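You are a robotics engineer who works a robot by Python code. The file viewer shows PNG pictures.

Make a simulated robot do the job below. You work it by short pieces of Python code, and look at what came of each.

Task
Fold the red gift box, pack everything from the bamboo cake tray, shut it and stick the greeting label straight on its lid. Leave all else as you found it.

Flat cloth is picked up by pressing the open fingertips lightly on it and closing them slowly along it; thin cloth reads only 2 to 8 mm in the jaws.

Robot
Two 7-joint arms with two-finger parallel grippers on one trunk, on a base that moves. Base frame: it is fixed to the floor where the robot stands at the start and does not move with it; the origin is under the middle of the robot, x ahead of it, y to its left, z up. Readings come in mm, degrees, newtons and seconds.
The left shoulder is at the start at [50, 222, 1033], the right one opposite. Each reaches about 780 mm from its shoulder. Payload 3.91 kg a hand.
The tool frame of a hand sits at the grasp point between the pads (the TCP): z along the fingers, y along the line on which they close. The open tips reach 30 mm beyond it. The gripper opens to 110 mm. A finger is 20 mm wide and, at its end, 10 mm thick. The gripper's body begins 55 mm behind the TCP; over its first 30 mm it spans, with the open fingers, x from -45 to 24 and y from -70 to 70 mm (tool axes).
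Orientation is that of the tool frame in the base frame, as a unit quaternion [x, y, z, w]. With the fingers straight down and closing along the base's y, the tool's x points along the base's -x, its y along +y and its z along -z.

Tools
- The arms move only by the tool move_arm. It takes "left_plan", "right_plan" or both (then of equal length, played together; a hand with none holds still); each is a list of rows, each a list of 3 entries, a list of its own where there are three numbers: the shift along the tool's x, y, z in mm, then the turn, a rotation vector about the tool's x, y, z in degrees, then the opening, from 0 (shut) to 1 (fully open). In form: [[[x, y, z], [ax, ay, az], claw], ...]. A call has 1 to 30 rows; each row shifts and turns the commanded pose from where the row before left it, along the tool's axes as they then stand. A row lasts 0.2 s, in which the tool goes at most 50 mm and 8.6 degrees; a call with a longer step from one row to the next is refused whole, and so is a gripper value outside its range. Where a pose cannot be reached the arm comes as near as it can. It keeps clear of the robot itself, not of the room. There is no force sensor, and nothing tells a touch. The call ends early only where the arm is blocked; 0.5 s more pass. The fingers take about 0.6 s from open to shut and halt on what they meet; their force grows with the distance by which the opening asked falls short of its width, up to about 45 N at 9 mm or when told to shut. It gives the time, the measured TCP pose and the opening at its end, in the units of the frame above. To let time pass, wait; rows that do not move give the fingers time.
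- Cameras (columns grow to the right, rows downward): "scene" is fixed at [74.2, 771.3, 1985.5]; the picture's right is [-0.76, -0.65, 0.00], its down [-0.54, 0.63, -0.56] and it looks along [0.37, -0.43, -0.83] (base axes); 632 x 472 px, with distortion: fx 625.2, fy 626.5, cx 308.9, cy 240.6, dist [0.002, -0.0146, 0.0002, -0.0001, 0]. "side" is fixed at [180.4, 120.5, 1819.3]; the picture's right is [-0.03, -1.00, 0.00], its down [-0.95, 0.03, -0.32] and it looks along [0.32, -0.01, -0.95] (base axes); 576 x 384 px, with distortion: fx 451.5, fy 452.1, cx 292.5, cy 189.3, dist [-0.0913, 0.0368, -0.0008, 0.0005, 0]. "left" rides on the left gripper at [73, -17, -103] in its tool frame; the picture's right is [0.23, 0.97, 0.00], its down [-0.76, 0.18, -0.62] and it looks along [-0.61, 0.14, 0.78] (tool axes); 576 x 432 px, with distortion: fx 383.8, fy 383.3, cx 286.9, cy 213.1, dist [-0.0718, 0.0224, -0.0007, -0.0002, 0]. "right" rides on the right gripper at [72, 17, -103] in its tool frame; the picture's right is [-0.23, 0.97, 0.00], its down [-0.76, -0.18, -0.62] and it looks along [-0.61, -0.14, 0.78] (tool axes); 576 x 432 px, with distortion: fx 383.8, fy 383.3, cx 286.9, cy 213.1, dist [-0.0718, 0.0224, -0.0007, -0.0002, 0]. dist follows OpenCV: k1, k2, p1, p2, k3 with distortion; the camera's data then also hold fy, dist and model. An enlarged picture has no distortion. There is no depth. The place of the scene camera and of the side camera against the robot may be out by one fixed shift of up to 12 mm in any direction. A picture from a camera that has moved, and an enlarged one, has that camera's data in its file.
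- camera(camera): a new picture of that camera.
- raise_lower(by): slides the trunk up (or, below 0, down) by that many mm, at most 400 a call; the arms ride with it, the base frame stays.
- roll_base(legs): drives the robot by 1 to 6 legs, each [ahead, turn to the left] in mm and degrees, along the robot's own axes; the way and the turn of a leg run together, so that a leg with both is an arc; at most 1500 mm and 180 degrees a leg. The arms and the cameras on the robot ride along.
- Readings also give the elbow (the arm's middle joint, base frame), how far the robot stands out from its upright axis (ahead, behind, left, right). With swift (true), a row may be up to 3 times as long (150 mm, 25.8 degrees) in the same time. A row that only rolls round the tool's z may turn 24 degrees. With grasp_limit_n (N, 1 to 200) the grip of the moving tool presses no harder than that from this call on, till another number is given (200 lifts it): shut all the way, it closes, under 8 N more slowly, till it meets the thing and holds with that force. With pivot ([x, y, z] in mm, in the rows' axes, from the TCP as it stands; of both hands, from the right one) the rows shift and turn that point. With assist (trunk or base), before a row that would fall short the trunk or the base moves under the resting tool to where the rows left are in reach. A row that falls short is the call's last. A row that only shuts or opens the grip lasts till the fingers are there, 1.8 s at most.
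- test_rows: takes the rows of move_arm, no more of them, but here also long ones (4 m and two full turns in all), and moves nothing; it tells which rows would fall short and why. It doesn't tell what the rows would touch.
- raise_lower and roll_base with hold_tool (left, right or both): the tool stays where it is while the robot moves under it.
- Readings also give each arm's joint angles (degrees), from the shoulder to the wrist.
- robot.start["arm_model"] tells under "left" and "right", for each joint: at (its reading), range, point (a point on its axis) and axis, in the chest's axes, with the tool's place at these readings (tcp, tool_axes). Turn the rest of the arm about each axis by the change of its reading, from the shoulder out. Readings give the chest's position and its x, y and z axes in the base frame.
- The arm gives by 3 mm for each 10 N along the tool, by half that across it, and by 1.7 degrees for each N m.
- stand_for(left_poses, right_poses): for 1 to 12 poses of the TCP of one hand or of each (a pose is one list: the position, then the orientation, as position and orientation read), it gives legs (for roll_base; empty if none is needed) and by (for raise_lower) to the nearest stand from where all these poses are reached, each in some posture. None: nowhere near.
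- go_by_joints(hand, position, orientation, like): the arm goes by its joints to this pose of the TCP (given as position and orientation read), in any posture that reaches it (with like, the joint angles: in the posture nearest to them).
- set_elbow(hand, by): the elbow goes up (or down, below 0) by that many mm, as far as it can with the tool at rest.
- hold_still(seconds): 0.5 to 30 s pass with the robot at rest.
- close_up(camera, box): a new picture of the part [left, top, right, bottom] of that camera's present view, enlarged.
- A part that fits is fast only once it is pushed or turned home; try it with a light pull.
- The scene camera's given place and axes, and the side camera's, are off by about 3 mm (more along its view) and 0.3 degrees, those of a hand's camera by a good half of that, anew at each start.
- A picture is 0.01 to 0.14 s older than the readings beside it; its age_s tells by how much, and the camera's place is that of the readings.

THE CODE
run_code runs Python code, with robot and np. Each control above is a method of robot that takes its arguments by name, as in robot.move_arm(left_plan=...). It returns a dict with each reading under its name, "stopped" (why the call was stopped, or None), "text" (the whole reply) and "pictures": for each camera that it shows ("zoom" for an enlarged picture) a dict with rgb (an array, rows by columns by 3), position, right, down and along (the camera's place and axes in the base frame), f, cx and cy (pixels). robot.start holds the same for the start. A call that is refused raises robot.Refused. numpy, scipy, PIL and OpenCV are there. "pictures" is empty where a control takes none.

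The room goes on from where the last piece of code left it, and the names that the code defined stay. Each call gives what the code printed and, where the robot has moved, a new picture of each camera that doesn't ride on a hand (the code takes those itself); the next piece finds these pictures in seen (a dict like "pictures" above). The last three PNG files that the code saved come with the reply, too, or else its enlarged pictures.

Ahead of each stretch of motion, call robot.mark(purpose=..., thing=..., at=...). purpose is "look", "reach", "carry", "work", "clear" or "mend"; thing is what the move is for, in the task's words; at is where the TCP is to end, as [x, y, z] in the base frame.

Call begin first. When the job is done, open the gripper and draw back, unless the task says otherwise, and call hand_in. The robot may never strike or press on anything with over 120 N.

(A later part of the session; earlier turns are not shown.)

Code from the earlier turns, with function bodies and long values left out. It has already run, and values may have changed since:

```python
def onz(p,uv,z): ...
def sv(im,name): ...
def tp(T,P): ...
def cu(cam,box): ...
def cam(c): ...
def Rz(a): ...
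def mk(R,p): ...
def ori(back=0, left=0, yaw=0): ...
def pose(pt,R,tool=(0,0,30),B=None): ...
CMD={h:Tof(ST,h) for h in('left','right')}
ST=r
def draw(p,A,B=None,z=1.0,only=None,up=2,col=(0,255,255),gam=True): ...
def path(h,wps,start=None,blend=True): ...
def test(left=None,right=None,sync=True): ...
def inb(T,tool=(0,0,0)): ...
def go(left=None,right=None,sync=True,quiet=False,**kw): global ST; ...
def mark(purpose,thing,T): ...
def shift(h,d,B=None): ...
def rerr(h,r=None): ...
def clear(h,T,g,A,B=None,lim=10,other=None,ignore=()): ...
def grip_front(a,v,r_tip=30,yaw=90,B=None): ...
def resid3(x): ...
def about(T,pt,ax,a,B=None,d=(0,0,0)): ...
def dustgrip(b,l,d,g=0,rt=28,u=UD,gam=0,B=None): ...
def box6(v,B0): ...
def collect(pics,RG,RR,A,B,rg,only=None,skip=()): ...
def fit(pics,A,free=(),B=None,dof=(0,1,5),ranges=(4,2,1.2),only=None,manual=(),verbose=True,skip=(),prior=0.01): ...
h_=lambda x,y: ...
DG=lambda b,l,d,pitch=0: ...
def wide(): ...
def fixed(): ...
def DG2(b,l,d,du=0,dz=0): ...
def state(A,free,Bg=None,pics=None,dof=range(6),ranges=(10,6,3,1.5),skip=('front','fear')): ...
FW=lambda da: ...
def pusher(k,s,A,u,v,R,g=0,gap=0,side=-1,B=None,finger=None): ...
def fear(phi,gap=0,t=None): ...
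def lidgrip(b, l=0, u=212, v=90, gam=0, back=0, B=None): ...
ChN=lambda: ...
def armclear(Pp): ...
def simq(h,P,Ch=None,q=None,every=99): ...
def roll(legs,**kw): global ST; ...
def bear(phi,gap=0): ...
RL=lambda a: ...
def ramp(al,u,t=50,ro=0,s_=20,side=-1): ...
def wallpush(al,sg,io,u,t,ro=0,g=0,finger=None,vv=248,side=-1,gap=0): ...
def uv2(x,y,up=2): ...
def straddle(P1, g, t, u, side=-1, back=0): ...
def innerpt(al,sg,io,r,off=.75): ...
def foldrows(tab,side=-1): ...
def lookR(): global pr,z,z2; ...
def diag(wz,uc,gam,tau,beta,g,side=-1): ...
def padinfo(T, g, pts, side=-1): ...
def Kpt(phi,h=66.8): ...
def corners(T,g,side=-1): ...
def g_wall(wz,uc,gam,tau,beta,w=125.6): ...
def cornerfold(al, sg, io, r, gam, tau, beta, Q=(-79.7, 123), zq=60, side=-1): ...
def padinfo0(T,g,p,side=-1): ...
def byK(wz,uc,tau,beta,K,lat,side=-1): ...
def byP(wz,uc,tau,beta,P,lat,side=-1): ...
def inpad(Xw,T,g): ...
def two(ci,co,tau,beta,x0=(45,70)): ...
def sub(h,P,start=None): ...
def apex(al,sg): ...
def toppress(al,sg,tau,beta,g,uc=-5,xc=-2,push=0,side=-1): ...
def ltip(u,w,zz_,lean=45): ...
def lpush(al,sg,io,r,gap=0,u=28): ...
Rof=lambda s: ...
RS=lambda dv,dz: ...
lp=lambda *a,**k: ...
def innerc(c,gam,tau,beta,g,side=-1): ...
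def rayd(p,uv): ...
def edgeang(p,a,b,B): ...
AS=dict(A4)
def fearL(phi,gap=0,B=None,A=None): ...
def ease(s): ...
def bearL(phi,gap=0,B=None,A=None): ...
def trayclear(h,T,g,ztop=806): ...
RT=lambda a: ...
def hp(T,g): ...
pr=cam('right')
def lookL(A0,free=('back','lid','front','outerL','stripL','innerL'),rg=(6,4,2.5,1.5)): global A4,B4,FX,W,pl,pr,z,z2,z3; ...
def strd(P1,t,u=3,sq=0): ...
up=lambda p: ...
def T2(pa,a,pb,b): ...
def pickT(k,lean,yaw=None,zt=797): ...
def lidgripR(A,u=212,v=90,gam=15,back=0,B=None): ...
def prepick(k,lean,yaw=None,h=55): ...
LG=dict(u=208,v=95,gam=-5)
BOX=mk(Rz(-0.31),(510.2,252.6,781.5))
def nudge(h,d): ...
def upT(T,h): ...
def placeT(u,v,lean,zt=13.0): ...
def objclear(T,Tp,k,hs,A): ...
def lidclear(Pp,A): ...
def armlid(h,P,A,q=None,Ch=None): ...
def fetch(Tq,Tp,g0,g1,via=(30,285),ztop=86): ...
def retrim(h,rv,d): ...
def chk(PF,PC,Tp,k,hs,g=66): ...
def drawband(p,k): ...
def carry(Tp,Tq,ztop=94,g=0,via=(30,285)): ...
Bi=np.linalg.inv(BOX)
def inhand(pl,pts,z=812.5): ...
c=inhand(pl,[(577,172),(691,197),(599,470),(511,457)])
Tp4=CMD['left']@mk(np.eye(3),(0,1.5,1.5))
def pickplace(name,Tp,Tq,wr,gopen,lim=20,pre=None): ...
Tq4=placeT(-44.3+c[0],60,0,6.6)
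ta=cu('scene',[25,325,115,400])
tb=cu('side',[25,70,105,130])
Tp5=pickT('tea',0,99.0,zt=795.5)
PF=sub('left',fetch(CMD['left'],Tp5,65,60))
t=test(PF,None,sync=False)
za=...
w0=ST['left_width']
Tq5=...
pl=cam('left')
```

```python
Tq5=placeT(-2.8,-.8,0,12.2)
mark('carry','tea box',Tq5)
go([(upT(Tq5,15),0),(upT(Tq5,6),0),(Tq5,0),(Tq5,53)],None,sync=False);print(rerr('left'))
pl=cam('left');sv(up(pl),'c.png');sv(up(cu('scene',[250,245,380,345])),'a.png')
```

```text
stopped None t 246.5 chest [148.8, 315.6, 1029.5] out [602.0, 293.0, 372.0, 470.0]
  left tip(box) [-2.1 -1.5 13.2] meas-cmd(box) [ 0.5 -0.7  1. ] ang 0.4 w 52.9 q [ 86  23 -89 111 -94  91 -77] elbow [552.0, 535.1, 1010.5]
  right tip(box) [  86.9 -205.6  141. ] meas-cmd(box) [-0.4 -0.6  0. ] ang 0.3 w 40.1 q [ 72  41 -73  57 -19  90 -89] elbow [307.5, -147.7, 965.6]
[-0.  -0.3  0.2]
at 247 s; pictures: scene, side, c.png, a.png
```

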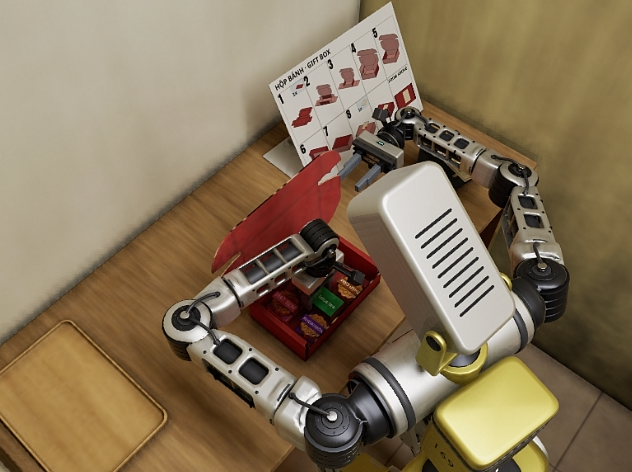

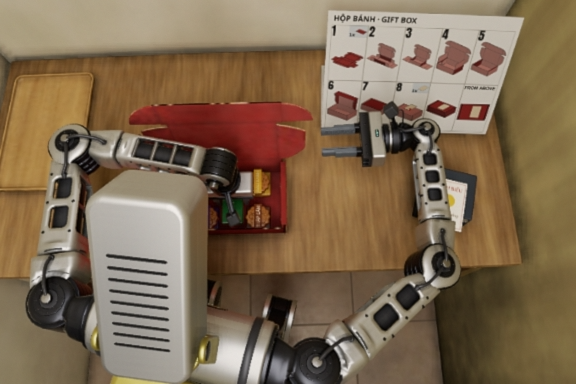

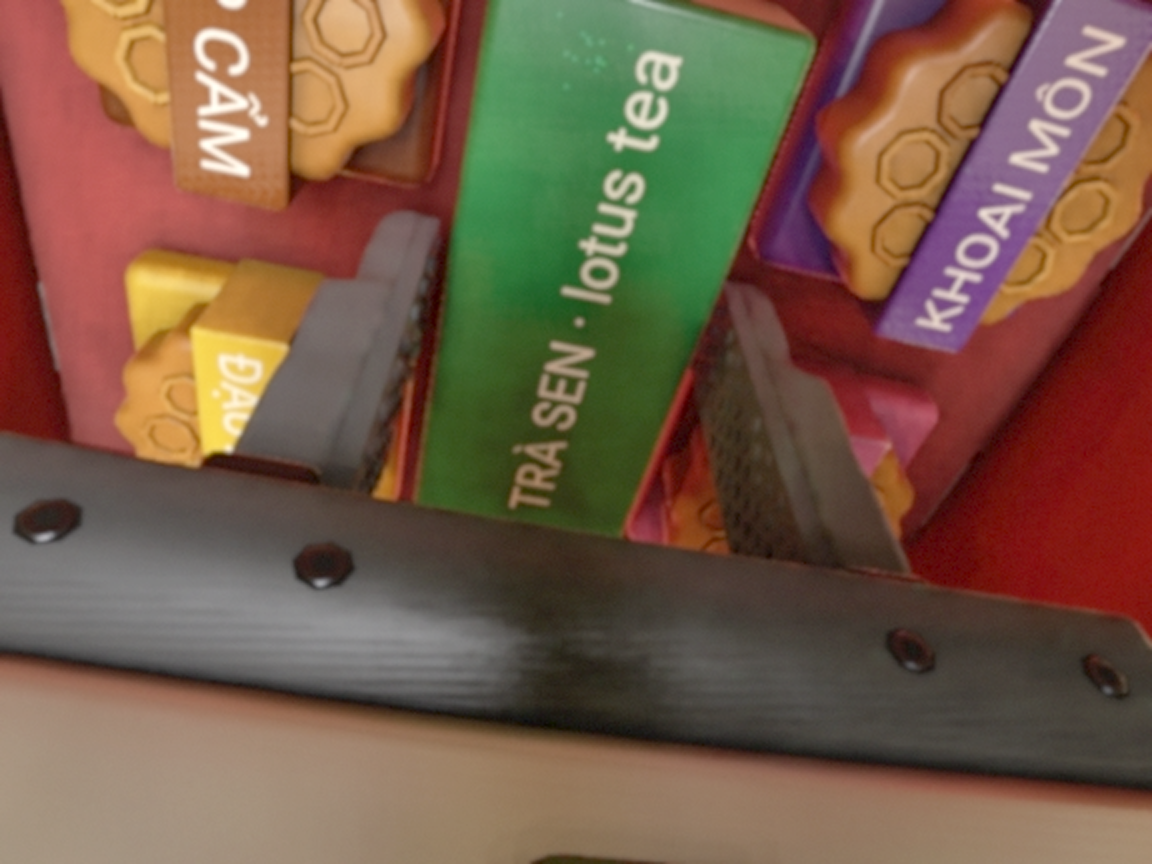

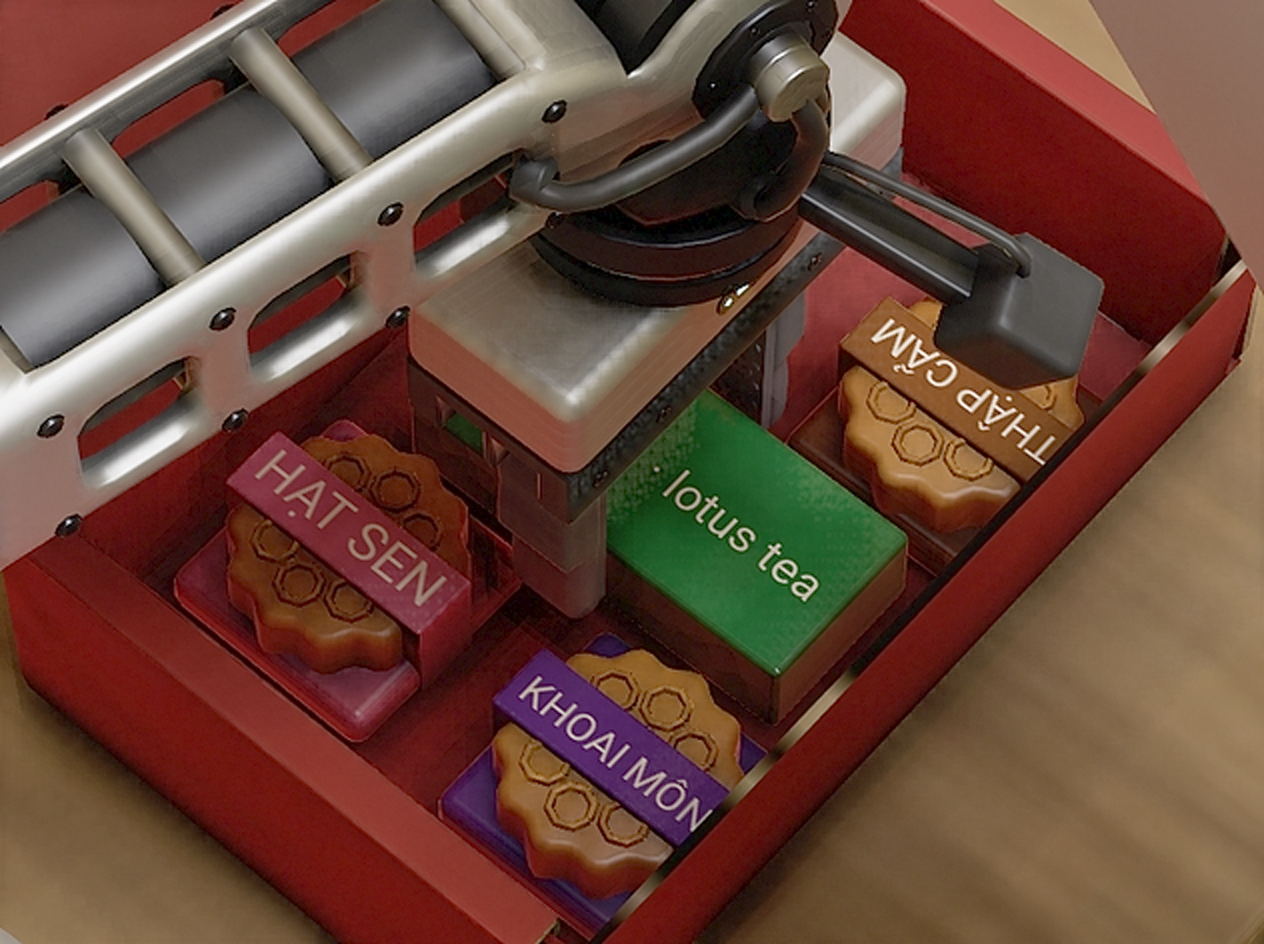

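```python
W=wide();FX=fixed()
B4,A4=state(AS,['back','lid','dustR','dustL','tuck'],BOX,W+FX,dof=(0,1,5),skip=('fear','bear'),ranges=(4,2.5,1.5))
TG=lidgripR(AS,**LG)
def tuckp(tau,gap=0,t=78,v=104,r=54,A=None):
    return pusher('tuck',1,{**(A or AS),'tuck':tau},302+r,v,ori(0,t),gap=gap)
def dustp(phi,s=1,gap=0,t=84,r=47,u=226,A=None,yaw=0):
    return pusher('dust',s,{**(A or AS),'dustL' if s>0 else 'dustR':phi},u,110+r,ori(0,s*t,s*yaw),gap=gap)
qL=ST['left_joint angles']
PL=path('left',[(shift('left',(0,0,70)),53,28,25),(pose((20,130,235),ori(0,48)),10,46,70),(pose((85,150,318),ori(0,74)),0,40,25),(pose((126,128,305),ori(0,78)),0,28,18),(tuckp(0,7),0,16)])
for i,(T,g) in enumerate(PL):
    c=clear('left',T,g,AS,lim=12)
    if c: print(i,c)
print(len(PL));armlid('left',PL,AS);qL=simq('left',PL,every=4)
TT=[0,15,32,49,66,83,100,115,128,138,143]
for a in TT: print(a,inb(tuckp(a),(0,0,30)).round(),clear('left',tuckp(a),0,{**AS,'tuck':a},lim=10,ignore=[('tip','tuckL')]),clear('right',TG,2,{**AS,'tuck':a,'dustR':0},lim=15,ignore=[('','dustR'),('','lidR')]))
qL=simq('left',[(tuckp(a),0) for a in TT],q=qL,every=5)
AT={**AS,'tuck':74}
for a in (0,30,60,90,120,145,152): print('d',a,inb(dustp(a),(0,0,30)).round(),clear('left',dustp(a),0,{**AT,'dustL':a},lim=14,ignore=[('tip','dustL')]))
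qL=simq('left',[(dustp(a),0) for a in (0,60,120,150)],q=qL,every=1)
```

```text
pose [510.5 252.7 781.5] yaw -0.31 pitch 0.0 roll 0.0 {'back': 86.9, 'lid': -2.1, 'dustR': 8.6, 'dustL': 0.7, 'tuck': 0.7} n 543 med 0.28 {'frontL': 41, 'frontR': 63, 'dustR': 87, 'dustL': 18, 'tuckL': 80, 'tuckR': 63, 'tearL': 46, 'tearR': 53, 'outerL': 36, 'outerR': 2, 'innerR': 1, 'slot2R': 1, 'innerL': 1}
[[-76.4, 124.1, 0.0], [-76.4, -123.9, 0.0], [77.0, 124.1, 0.0], [77.0, -123.9, 0.0]]
13 {'tip+1>tearL': 11.8}
14 {'tip+1>tuckL': 10.4, 'tip-1>tuckL': 10.2, 'tip+1>tearL': 10.6, 'fin+1>tearL': 10.8, 'tip-1>tearL': 10.6}
15 {'tip+1>tuckL': 7.4, 'tip-1>tuckL': 6.6, 'fin-1>tuckL': 10.3, 'tip+1>tearL': 7.2, 'fin+1>tearL': 7.1, 'tip-1>tearL': 6.9, 'fin-1>tearL': 6.9}
16
arm-lid 25 at 0, max j4 126
   left 0 [ 89  23 -86 111 -90  94 -77] err 0 0 elbow [ 553.  536. 1024.]
   left 4 [ 91  46 -69 123 -79  88 -86] err 0 0 elbow [ 521.  652. 1040.]
   left 8 [  81   77  -50  122  -53   70 -115] err 0 0 elbow [ 413.  770. 1029.]
   left 12 [  73   74  -48  104  -34   61 -139] err 0 0 elbow [ 422.  764. 1015.]
   left 15 [  69   71  -50  106  -35   54 -142] err 0 0 elbow [ 432.  755. 1002.]
   arm clearance {}
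0 [110. 104. 278.] {'fin-1>tuckL': 8.0, 'tip+1>tearL': 0.2, 'fin+1>tearL': 0.2, 'tip-1>tearL': 0.0, 'fin-1>tearL': 0.0} {}
15 [ 97. 104. 281.] {'fin-1>tuckL': 9.5, 'tip+1>tearL': 0.5, 'fin+1>tearL': 0.0, 'tip-1>tearL': 2.4, 'fin-1>tearL': 2.7} {}
32 [ 82. 104. 280.] {'tip+1>tearL': 1.2, 'fin+1>tearL': 0.0, 'tip-1>tearL': 5.7, 'fin-1>tearL': 6.8} {}
49 [ 67. 104. 274.] {'tip+1>tearL': 1.8, 'fin+1>tearL': 0.0, 'tip-1>tearL': 8.7} {}
66 [ 54. 104. 263.] {'tip+1>tearL': 2.2, 'fin+1>tearL': 0.0} {}
83 [ 44. 104. 247.] {'tip+1>tearL': 2.5, 'fin+1>tearL': 0.0} {}
100 [ 40. 104. 231.] {'tip+1>tearL': 2.5, 'fin+1>tearL': 0.0} {}
115 [ 40. 104. 218.] {'tip+1>tearL': 2.4, 'fin+1>tearL': 0.0} {}
128 [ 42. 104. 207.] {'tip+1>tearL': 2.1, 'fin+1>tearL': 0.0} {}
138 [ 46. 104. 198.] {'tip+1>tearL': 1.8, 'fin+1>tearL': 0.0, 'tip-1>tearL': 9.0} {}
143 [ 48. 104. 194.] {'tip+1>tearL': 1.7, 'fin+1>tearL': 0.0, 'tip-1>tearL': 8.2, 'fin-1>tearL': 9.7} {}
   left 0 [  69   72  -50  108  -35   53 -142] err 0 0 elbow [ 428.  759. 1003.]
   left 5 [  60   85  -49  124  -27   42 -149] err 0 0 elbow [ 375.  790. 1020.]
   left 10 [  53   85  -54  124  -24   39 -162] err 0 0 elbow [ 373.  791. 1014.]
   arm clearance {}
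d 0 [100. 157. 149.] {'fin-1>dustL': 13.5}
d 30 [ 74. 156. 151.] {}
d 60 [ 52. 139. 152.] {}
d 90 [ 42. 112. 153.] {}
d 120 [ 45.  92. 153.] {'rail>tearL': 11.9}
d 145 [ 55.  77. 152.] {'rail>tearL': 8.5, 'house>tearL': 10.3}
d 152 [ 58.  73. 152.] {'fin+1>dustL': 13.2, 'fin-1>dustL': 13.5, 'rail>tearL': 7.5, 'house>tearL': 8.5}
   left 0 [  11   71  -12  107  -28   56 -170] err 0 0 elbow [366. 777. 935.]
   left 1 [  -9   74    4  119  -28   49 -170] err 0 0 elbow [338. 791. 945.]
   left 2 [  11   72  -17  123  -34   40 -164] err 0 0 elbow [366. 778. 937.]
   left 3 [  20   68  -24  121  -39   39 -159] err 0 0 elbow [384. 764. 922.]
   arm clearance {}
at 247 s; pictures: 980_zoom.png, 981_zoom.png, 982_zoom.png
```

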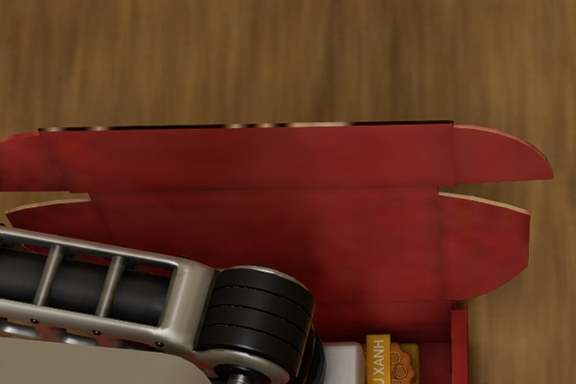

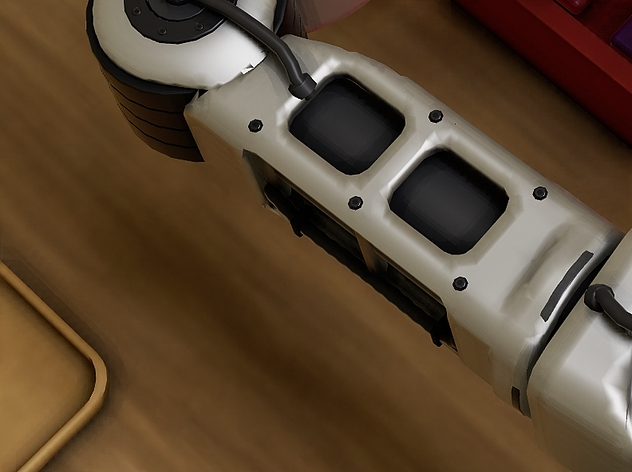

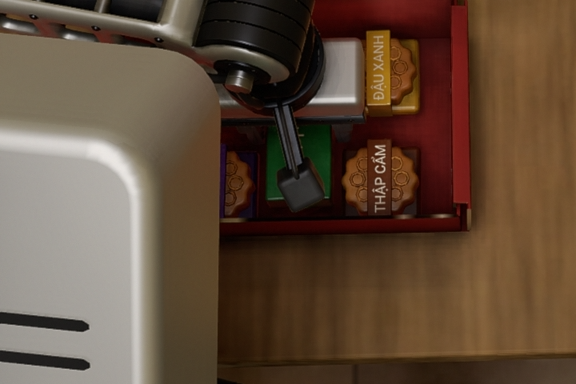

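```python
BOX=mk(Rz(-0.31),(510.3,252.6,781.5));AS.update(back=85.3,lid=.1,dustR=9.5,dustL=.7,tuck=.3)
RO=Rz(-30)
def tuckp(tau,gap=0,t=72,v=103,r=55,A=None):
    return pusher('tuck',1,{**(A or AS),'tuck':tau},302+r,v,ori(0,t)@RO,gap=gap)
def dustp(phi,s=1,gap=0,t=84,r=47,u=224,A=None,yaw=0,ro=30):
    return pusher('dust',s,{**(A or AS),'dustL' if s>0 else 'dustR':phi},u,110+r,ori(0,s*t,s*yaw)@Rz(-s*ro),gap=gap)
LG=dict(u=208,v=91,gam=-3);TG=lidgripR(AS,**LG)
PL=path('left',[(shift('left',(0,0,70)),53,28,25),(pose((20,130,235),ori(0,46)@Rz(-15)),10,46,70),(pose((85,150,320),ori(0,68)@RO),0,40,25),(pose((128,128,307),ori(0,72)@RO),0,28,18),(tuckp(0,7),0,16)])
PR=path('right',[(lidgripR(AS,back=60,**LG),38,16),(lidgripR(AS,back=12,**LG),26,16),(TG,22,8)])
PR+=[(TG,10),(TG,0)]
for i,(T,g) in enumerate(PL):
    c=clear('left',T,g,AS,lim=10)
    if c: print(i,c)
for i,(T,g) in enumerate(PR): print('r',i,clear('right',T,max(g,3),AS,lim=6),end=' ')
print();armlid('left',PL,AS);qL=simq('left',PL,every=5);simq('right',PR)
for a in TT[::2]: print(a,inb(tuckp(a),(0,0,30)).round(),clear('left',tuckp(a),0,{**AS,'tuck':a},lim=10,ignore=[('tip','tuckL'),('tip','tearL')]))
qL=simq('left',[(tuckp(a),0) for a in TT],q=qL,every=5)
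for a in (0,60,120,145,152): print('d',a,inb(dustp(a),(0,0,30)).round(),clear('left',dustp(a),0,{**AT,'dustL':a},lim=14,ignore=[('tip','dustL')]))
qL=simq('left',[(dustp(a),0) for a in (0,60,120,150)],q=qL,every=1)
print(test(PL,PR,sync=False))
```

```text
15 {'tip+1>tuckL': 9.0, 'tip+1>tearL': 8.9, 'fin+1>tearL': 8.1}
16 {'tip+1>tuckL': 6.4, 'tip+1>tearL': 6.2, 'fin+1>tearL': 3.7}
r 0 {} r 1 {} r 2 {} r 3 {} r 4 {'fin-1>dustR': 5.3} r 5 {'fin-1>dustR': 3.3} r 6 {'fin-1>dustR': 1.8} r 7 {'fin-1>dustR': 0.9, 'rail>dustR': 5.6} r 8 {'tip+1>lidR': 4.2, 'tip-1>lidR': 4.2, 'tip+1>dustR': 4.6, 'fin+1>dustR': 5.6, 'tip-1>dustR': 2.6, 'fin-1>dustR': 0.0, 'rail>dustR': 5.6} r 9 {'tip+1>lidR': 0.7, 'tip-1>lidR': 0.7, 'tip+1>dustR': 1.2, 'fin+1>dustR': 2.1, 'tip-1>dustR': 0.0, 'fin-1>dustR': 0.0, 'rail>dustR': 5.6} 
arm-lid 26 at 0, max j4 125
   left 0 [ 88  23 -86 111 -90  93 -77] err 0 0 elbow [ 553.  536. 1023.]
   left 5 [ 90  52 -65 124 -74  86 -82] err 0 0 elbow [ 506.  678. 1038.]
   left 10 [ 82  77 -50 113 -45  71 -99] err 0 0 elbow [ 412.  771. 1031.]
   left 15 [  76   69  -52  102  -41   61 -105] err 0 0 elbow [ 443.  749. 1013.]
   left 16 [  75   69  -52  104  -42   59 -105] err 0 0 elbow [ 443.  748. 1010.]
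   arm clearance {}
   right 9 [ 68  38 -74  74 -19  71 -87] err 0 0 elbow [ 319. -133.  943.]
   arm clearance {}
0 [113. 103. 279.] {'fin+1>tuckL': 7.5, 'fin-1>tuckL': 7.5, 'fin+1>tearL': 0.0, 'fin-1>tearL': 4.8}
32 [ 82. 103. 280.] {'fin+1>tuckL': 10.0, 'fin+1>tearL': 0.0}
66 [ 51. 103. 260.] {'fin+1>tearL': 1.8}
100 [ 39. 103. 233.] {'fin+1>tearL': 4.0}
128 [ 42. 103. 206.] {'fin+1>tearL': 4.7}
143 [ 49. 103. 192.] {'fin+1>tearL': 4.7, 'fin-1>tearL': 7.3, 'rail>tearL': 8.4}
   left 0 [  75   70  -52  106  -41   58 -105] err 0 0 elbow [ 439.  751. 1011.]
   left 5 [  68   83  -52  124  -37   47 -107] err 0 0 elbow [ 386.  785. 1021.]
   left 10 [  61   84  -57  124  -35   42 -120] err 0 0 elbow [ 380.  788. 1015.]
   arm clearance {}
d 0 [102. 157. 146.] {}
d 60 [ 52. 140. 151.] {}
d 120 [ 44.  93. 151.] {}
d 145 [ 52.  78. 150.] {'fin-1>dustL': 13.7, 'rail>tearL': 12.5}
d 152 [ 56.  74. 150.] {'fin-1>dustL': 10.7, 'rail>tearL': 11.5, 'house>tearL': 13.0}
   left 0 [  48   83  -60  106   -8   52 -157] err 0 0 elbow [ 379.  787. 1001.]
   left 1 [  45   89  -60  119   -3   44 -162] err 0 0 elbow [ 355.  798. 1022.]
   left 2 [  47   83  -60  123  -10   35 -155] err 0 0 elbow [378. 787. 999.]
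   left 3 [  49   78  -60  121  -16   33 -150] err 0 0 elbow [395. 777. 985.]
   arm clearance {}
17 rows: every row is in reach
at 247 s; pictures: scene, side
```

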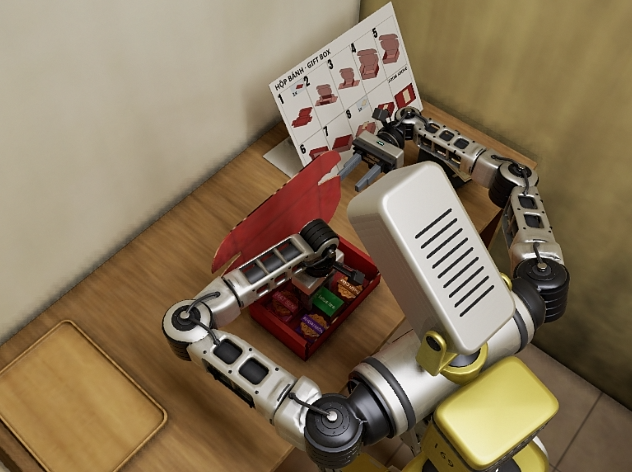

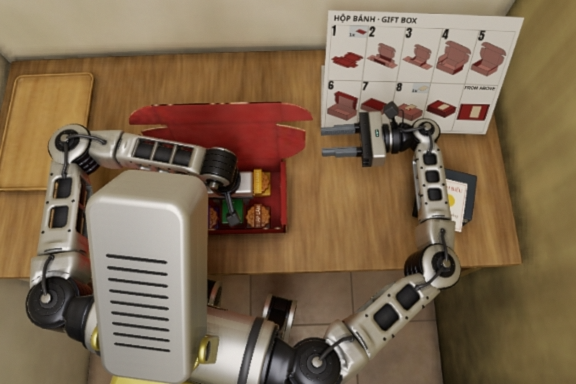

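```python
PR=path('right',[(lidgripR(AS,back=60,**LG),38,16),(lidgripR(AS,back=12,**LG),34,16),(TG,32,8)])
PR=[(CMD['right'],40)]*3+PR+[(TG,16),(TG,0)]
mark('reach','lid of the red gift box',PL[-1][0])
go(PL,PR,sync=False,grasp_limit_n=200);print(rerr('left'),rerr('right'))
def lookLid(A0,free,rg=(5,3,1.5),dof=(0,1,5),extra=(),skip=('fear','bear','inner','slot','strip')):
    global W,FX,B4,A4,pl,pr
    W=wide();FX=fixed();pl=cam('left');pr=cam('right')
    B4,A4=state(A0,list(free),BOX,W+FX+list(extra),dof=dof,skip=skip,ranges=rg)
    sv(draw(W[0],A4,B4),'a.png');sv(draw(W[1],A4,B4),'b.png')
lookLid({**AS,'dustR':0},['back','lid','tuck']);sv(draw(pl,A4,B4),'c.png')
```

```text
stopped None t 250.3 chest [149.1, 314.3, 1032.8] out [573.0, 293.0, 562.0, 457.0]
  left tip(box) [118.  102.  278.4] meas-cmd(box) [-1.8 -1.   0. ] ang 0.4 w 0.0 q [  73   69  -50  104  -43   59 -105] elbow [445.0, 747.0, 1008.8]
  right tip(box) [ 86.7 -91.3 131.5] meas-cmd(box) [-0.7 -0.3 -0.2] ang 0.4 w 2.4 q [ 68  38 -74  74 -19  71 -87] elbow [321.6, -130.9, 944.8]
[ 0.2 -0.2 -0.2] [ 0.1  0.3 -0.2]
pose [510.8 252.5 781.5] yaw -0.14 pitch 0.0 roll 0.0 {'back': 86.7, 'lid': -1.9, 'tuck': 0.6} n 644 med 0.28 {'frontL': 38, 'frontR': 63, 'dustL': 136, 'dustR': 61, 'tuckL': 80, 'tuckR': 62, 'tearL': 51, 'tearR': 53, 'outerR': 2, 'outerL': 44, 'slot1R': 5, 'slot2R': 5}
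[[-76.5, 123.6, 0.0], [-75.8, -124.4, 0.0], [76.9, 124.1, 0.0], [77.6, -123.9, 0.0]]
at 250 s; pictures: scene, side, a.png, b.png, c.png
```

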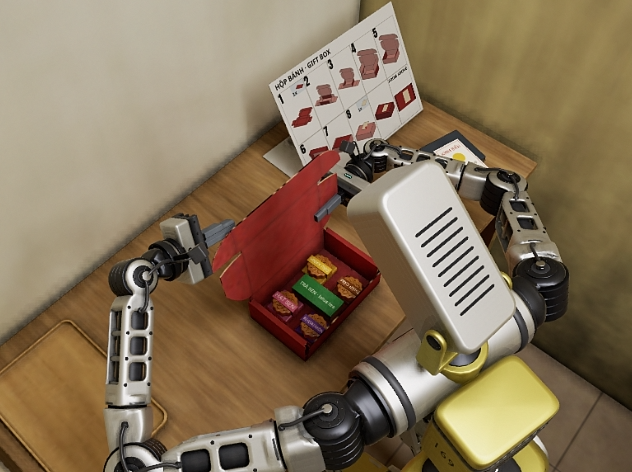

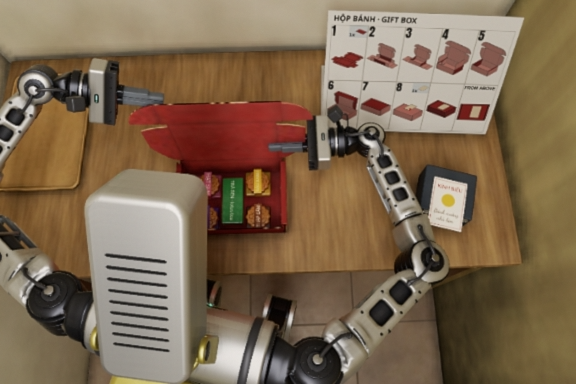

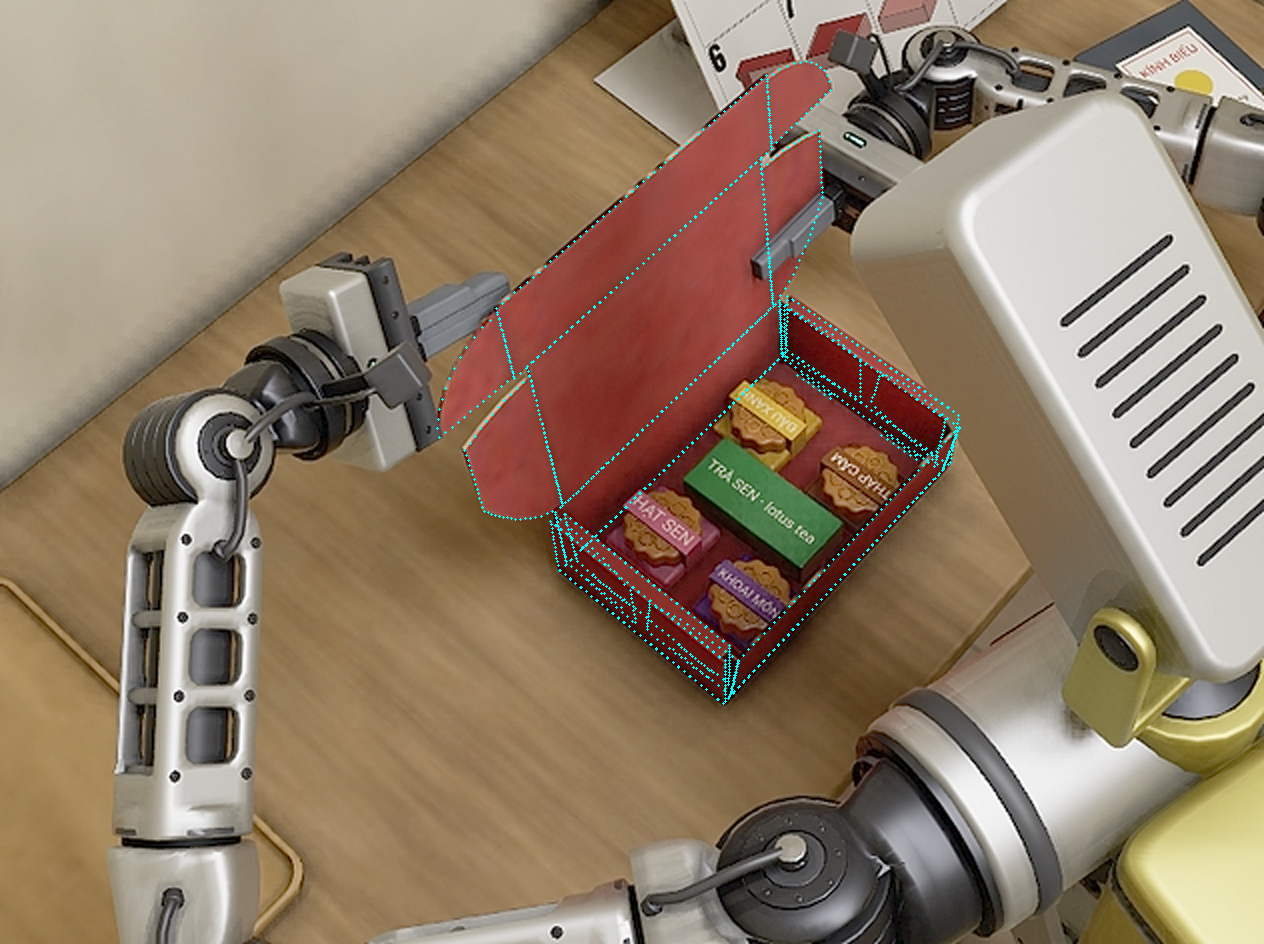

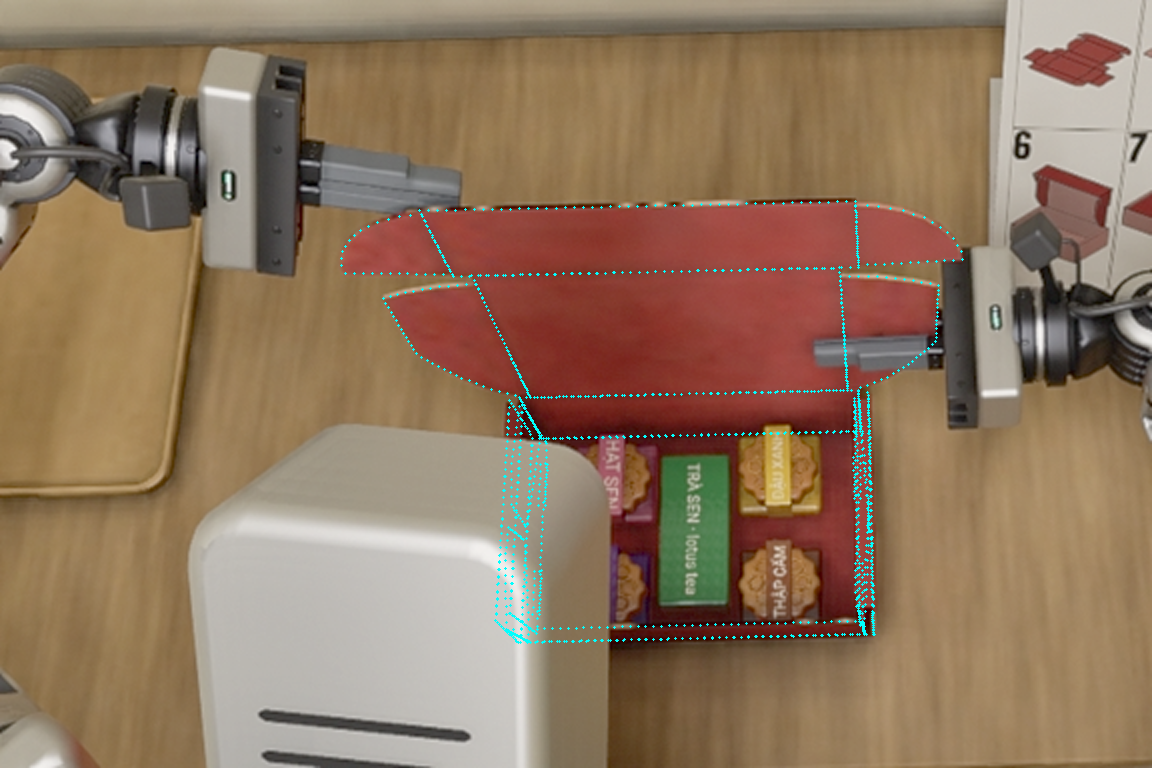

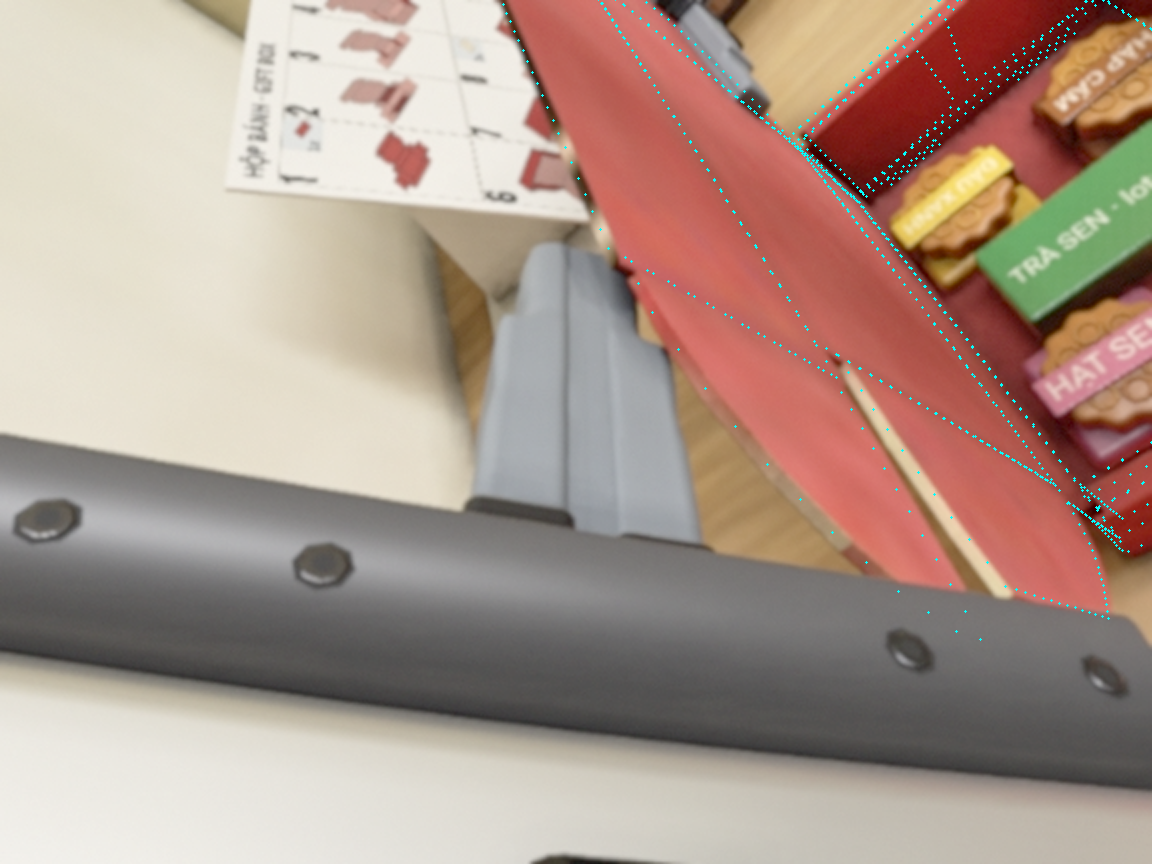

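```python
BOX=mk(Rz(-0.2),(510.6,252.5,781.5));AS.update(back=86,lid=-1,dustR=0)
PF=[(tuckp(a),0) for a in (4,18,34,50,66,83,100,115)]
mark('work','front flap of the red gift box lid',PF[-1][0])
go(PF,None,sync=False);print(rerr('left'),rerr('right'))
lookLid({**AS,'tuck':113},['back','lid','tuck'],rg=(8,5,3,1.5));sv(draw(pl,A4,B4),'c.png')
```

```text
stopped None t 252.4 chest [148.9, 314.2, 1032.8] out [575.0, 293.0, 581.0, 455.0]
  left tip(box) [ 39.4 101.8 224.4] meas-cmd(box) [ 0.5 -1.1  4.9] ang 0.9 w 0.0 q [  60   84  -50  126  -36   43 -114] elbow [379.0, 790.0, 1021.3]
  right tip(box) [ 85.6 -90.  131.6] meas-cmd(box) [-0.8  1.  -0.1] ang 1.2 w 2.8 q [ 68  37 -74  73 -20  72 -88] elbow [317.8, -128.6, 944.2]
[-0.5 -0.7  0. ] [ 0.  -0.8  0.9]
pose [506.  248.9 781.5] yaw 2.84 pitch 0.0 roll 0.0 {'back': 86.2, 'lid': 0.7, 'tuck': 108.3} n 463 med 0.20 {'frontL': 39, 'frontR': 62, 'dustR': 8, 'dustL': 8, 'tuckL': 97, 'tuckR': 70, 'tearL': 44, 'tearR': 61, 'outerR': 2, 'outerL': 41, 'slot1R': 5, 'slot2R': 5}
[[-87.8, 116.1, 0.0], [-74.6, -131.5, 0.0], [65.4, 124.2, 0.0], [78.6, -123.4, 0.0]]
at 252 s; pictures: scene, side, a.png, b.png, c.png
```

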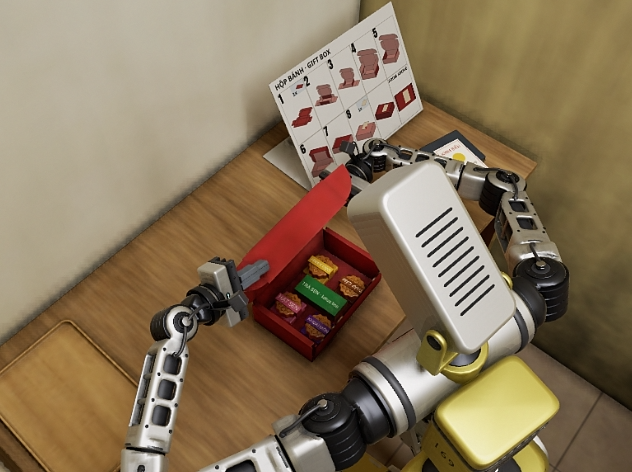

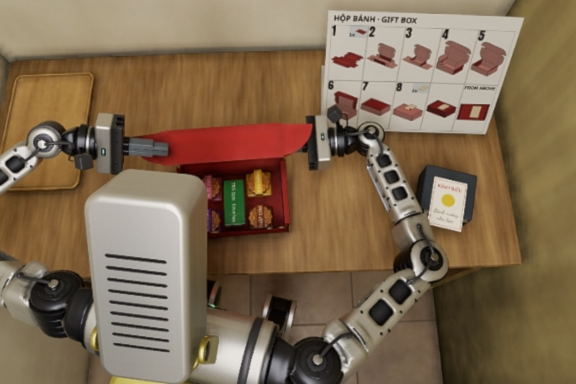

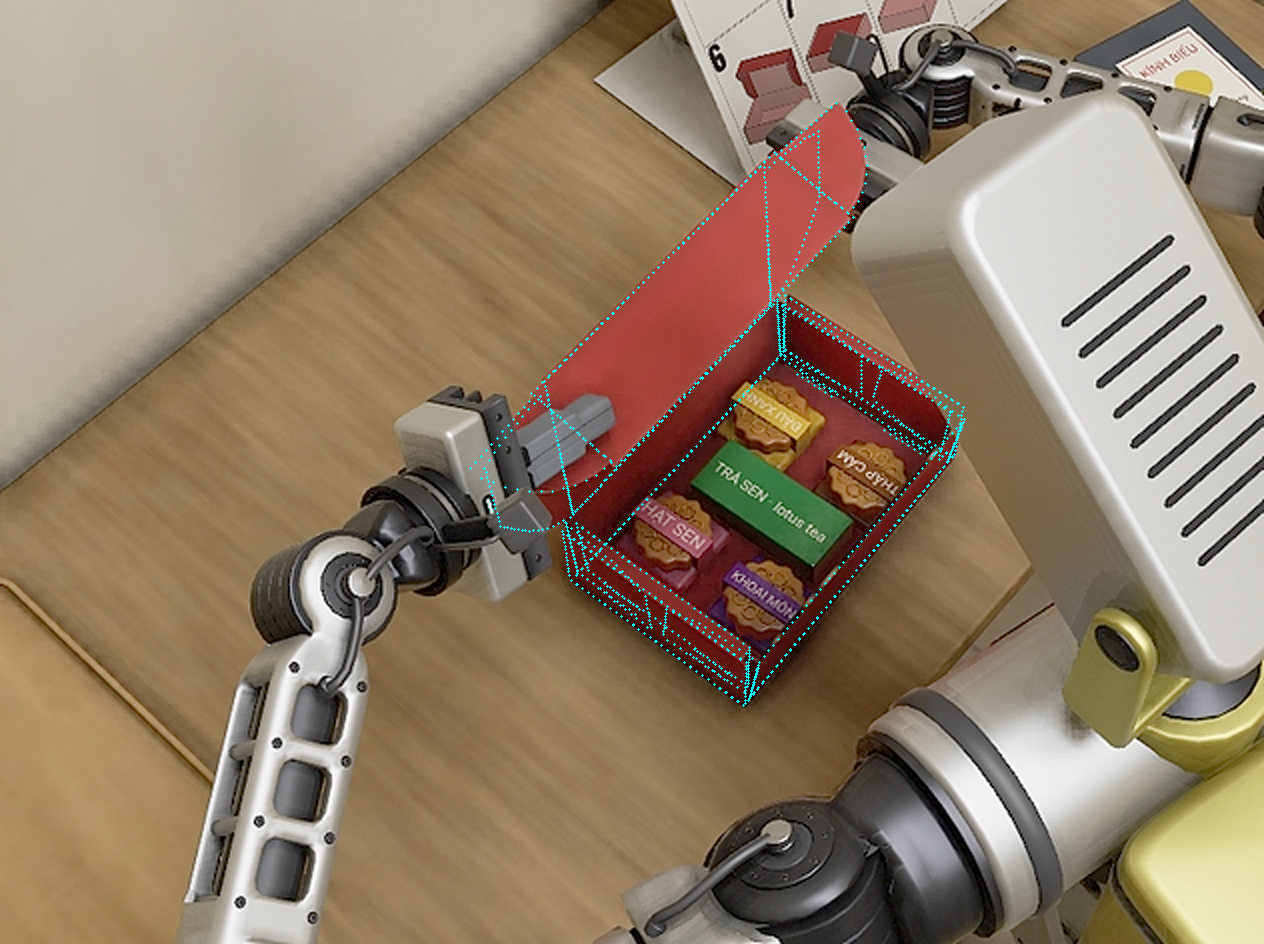

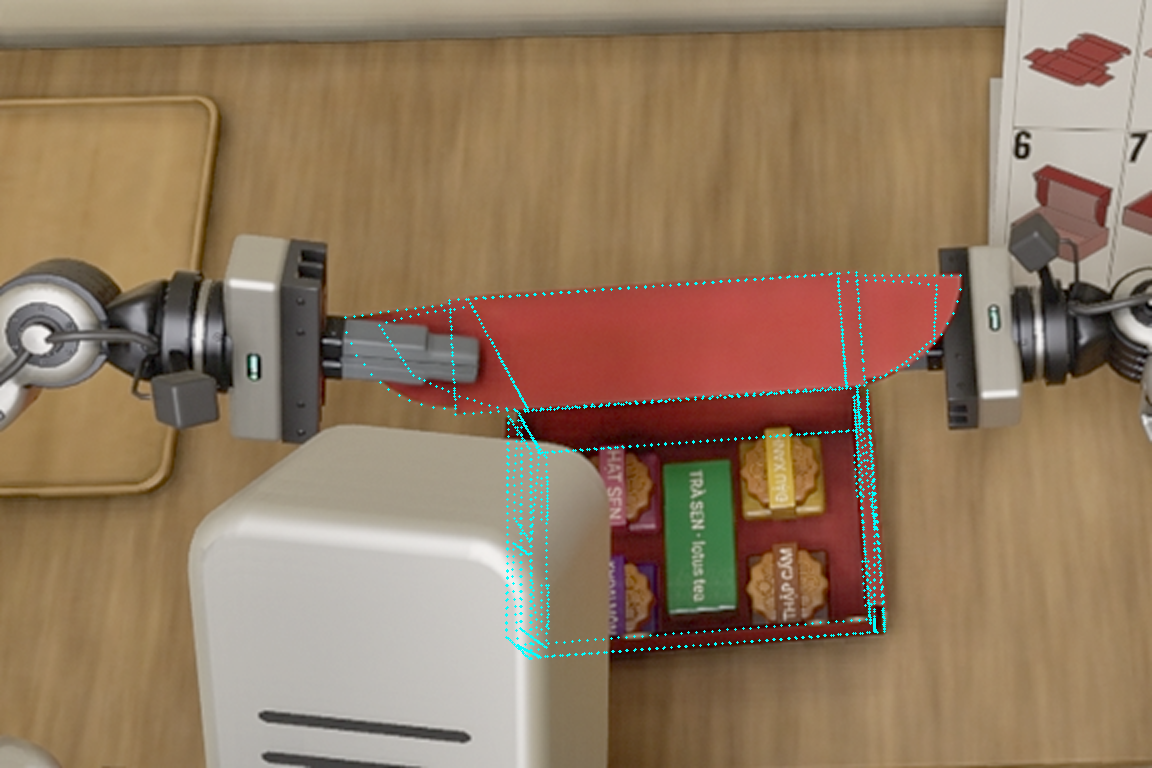

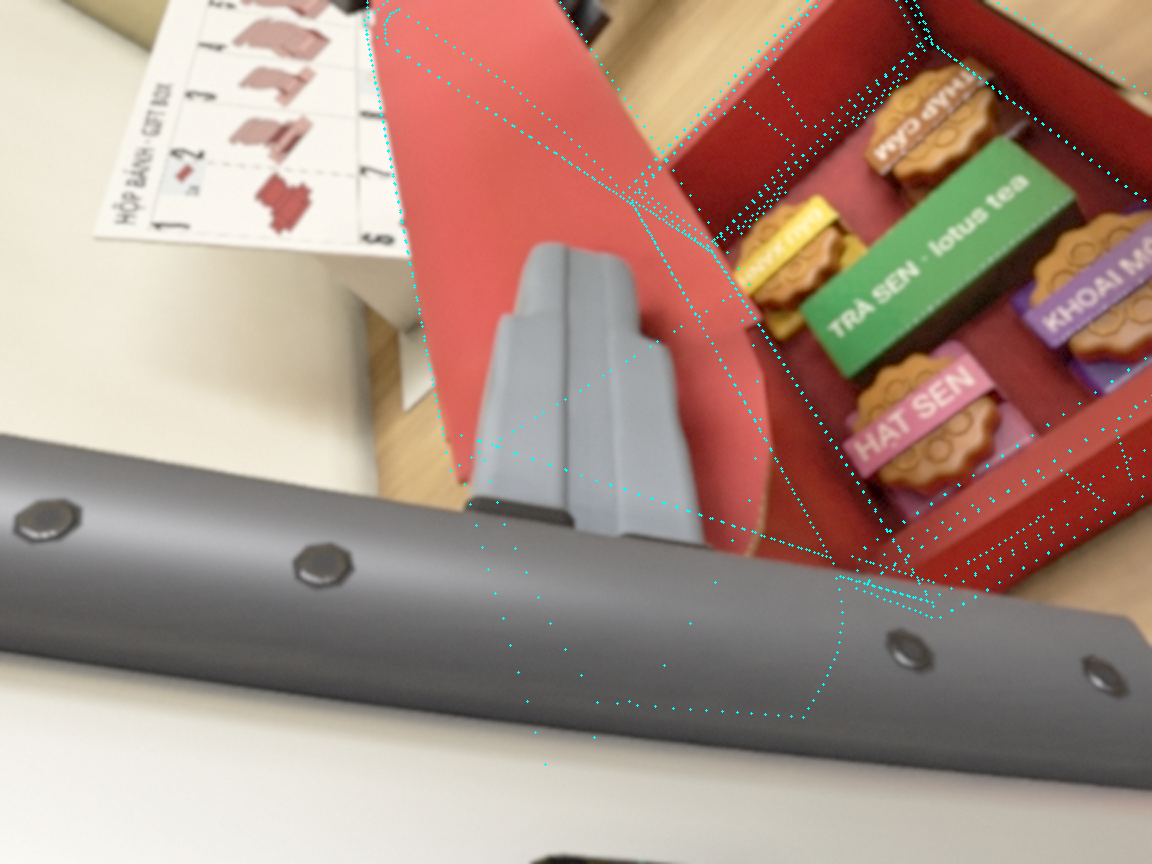

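```python
PF=[(tuckp(a,r=r_),0) for a,r_ in ((125,56),(134,56),(142,55),(148,54))]
for a,(T,g) in zip((118,127,134,140),PF): print(clear('left',T,0,{**AS,'tuck':a},lim=9,ignore=[('tip','tuckL'),('tip','tearL')]),end=' ')
mark('work','front flap of the red gift box lid',PF[-1][0])
go(PF,None,sync=False);print(rerr('left'),rerr('right'))
BOX0=BOX.copy();BOX=mk(Rz(1.0),(508.5,251,781.5))
lookLid({**AS,'tuck':135},['back','lid','tuck'],rg=(10,6,3,1.5));sv(draw(pl,A4,B4),'c.png');BOX=BOX0
```

```text
{'fin+1>tearL': 0.0, 'fin-1>tearL': 5.9} {'fin+1>tearL': 0.0, 'fin-1>tearL': 3.9} {'fin-1>tuckL': 8.4, 'fin+1>tearL': 0.0, 'fin-1>tearL': 1.1, 'rail>tearL': 7.1} {'fin-1>tuckL': 6.6, 'fin+1>tearL': 0.0, 'fin-1>tearL': 0.0, 'rail>tearL': 2.7} stopped None t 253.5 chest [149.1, 314.2, 1032.8] out [573.0, 293.0, 580.0, 458.0]
  left tip(box) [ 52.3 101.5 191.4] meas-cmd(box) [-1.2 -1.4  2.3] ang 0.4 w 0.0 q [  56   83  -52  124  -36   42 -120] elbow [381.9, 785.9, 1012.9]
  right tip(box) [ 87.4 -90.  131.1] meas-cmd(box) [ 0.4  1.  -0.6] ang 0.4 w 2.6 q [ 68  38 -74  74 -19  71 -87] elbow [316.6, -134.6, 944.9]
[-0.2 -0.2 -0.2] [ 0.1  0.2 -0.3]
pose [509.9 250.9 781.5] yaw 0.40 pitch 0.0 roll 0.0 {'back': 86.6, 'lid': -1.9, 'tuck': 146.2} n 424 med 0.30 {'frontL': 42, 'frontR': 62, 'dustL': 18, 'dustR': 17, 'tuckR': 75, 'tuckL': 52, 'tearL': 20, 'tearR': 69, 'outerR': 2, 'outerL': 41, 'slot1R': 5, 'slot2R': 5}
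[[-74.0, 124.6, 0.0], [-76.6, -123.4, 0.0], [79.4, 123.0, 0.0], [76.8, -125.0, 0.0]]
at 254 s; pictures: scene, side, a.png, b.png, c.png
```

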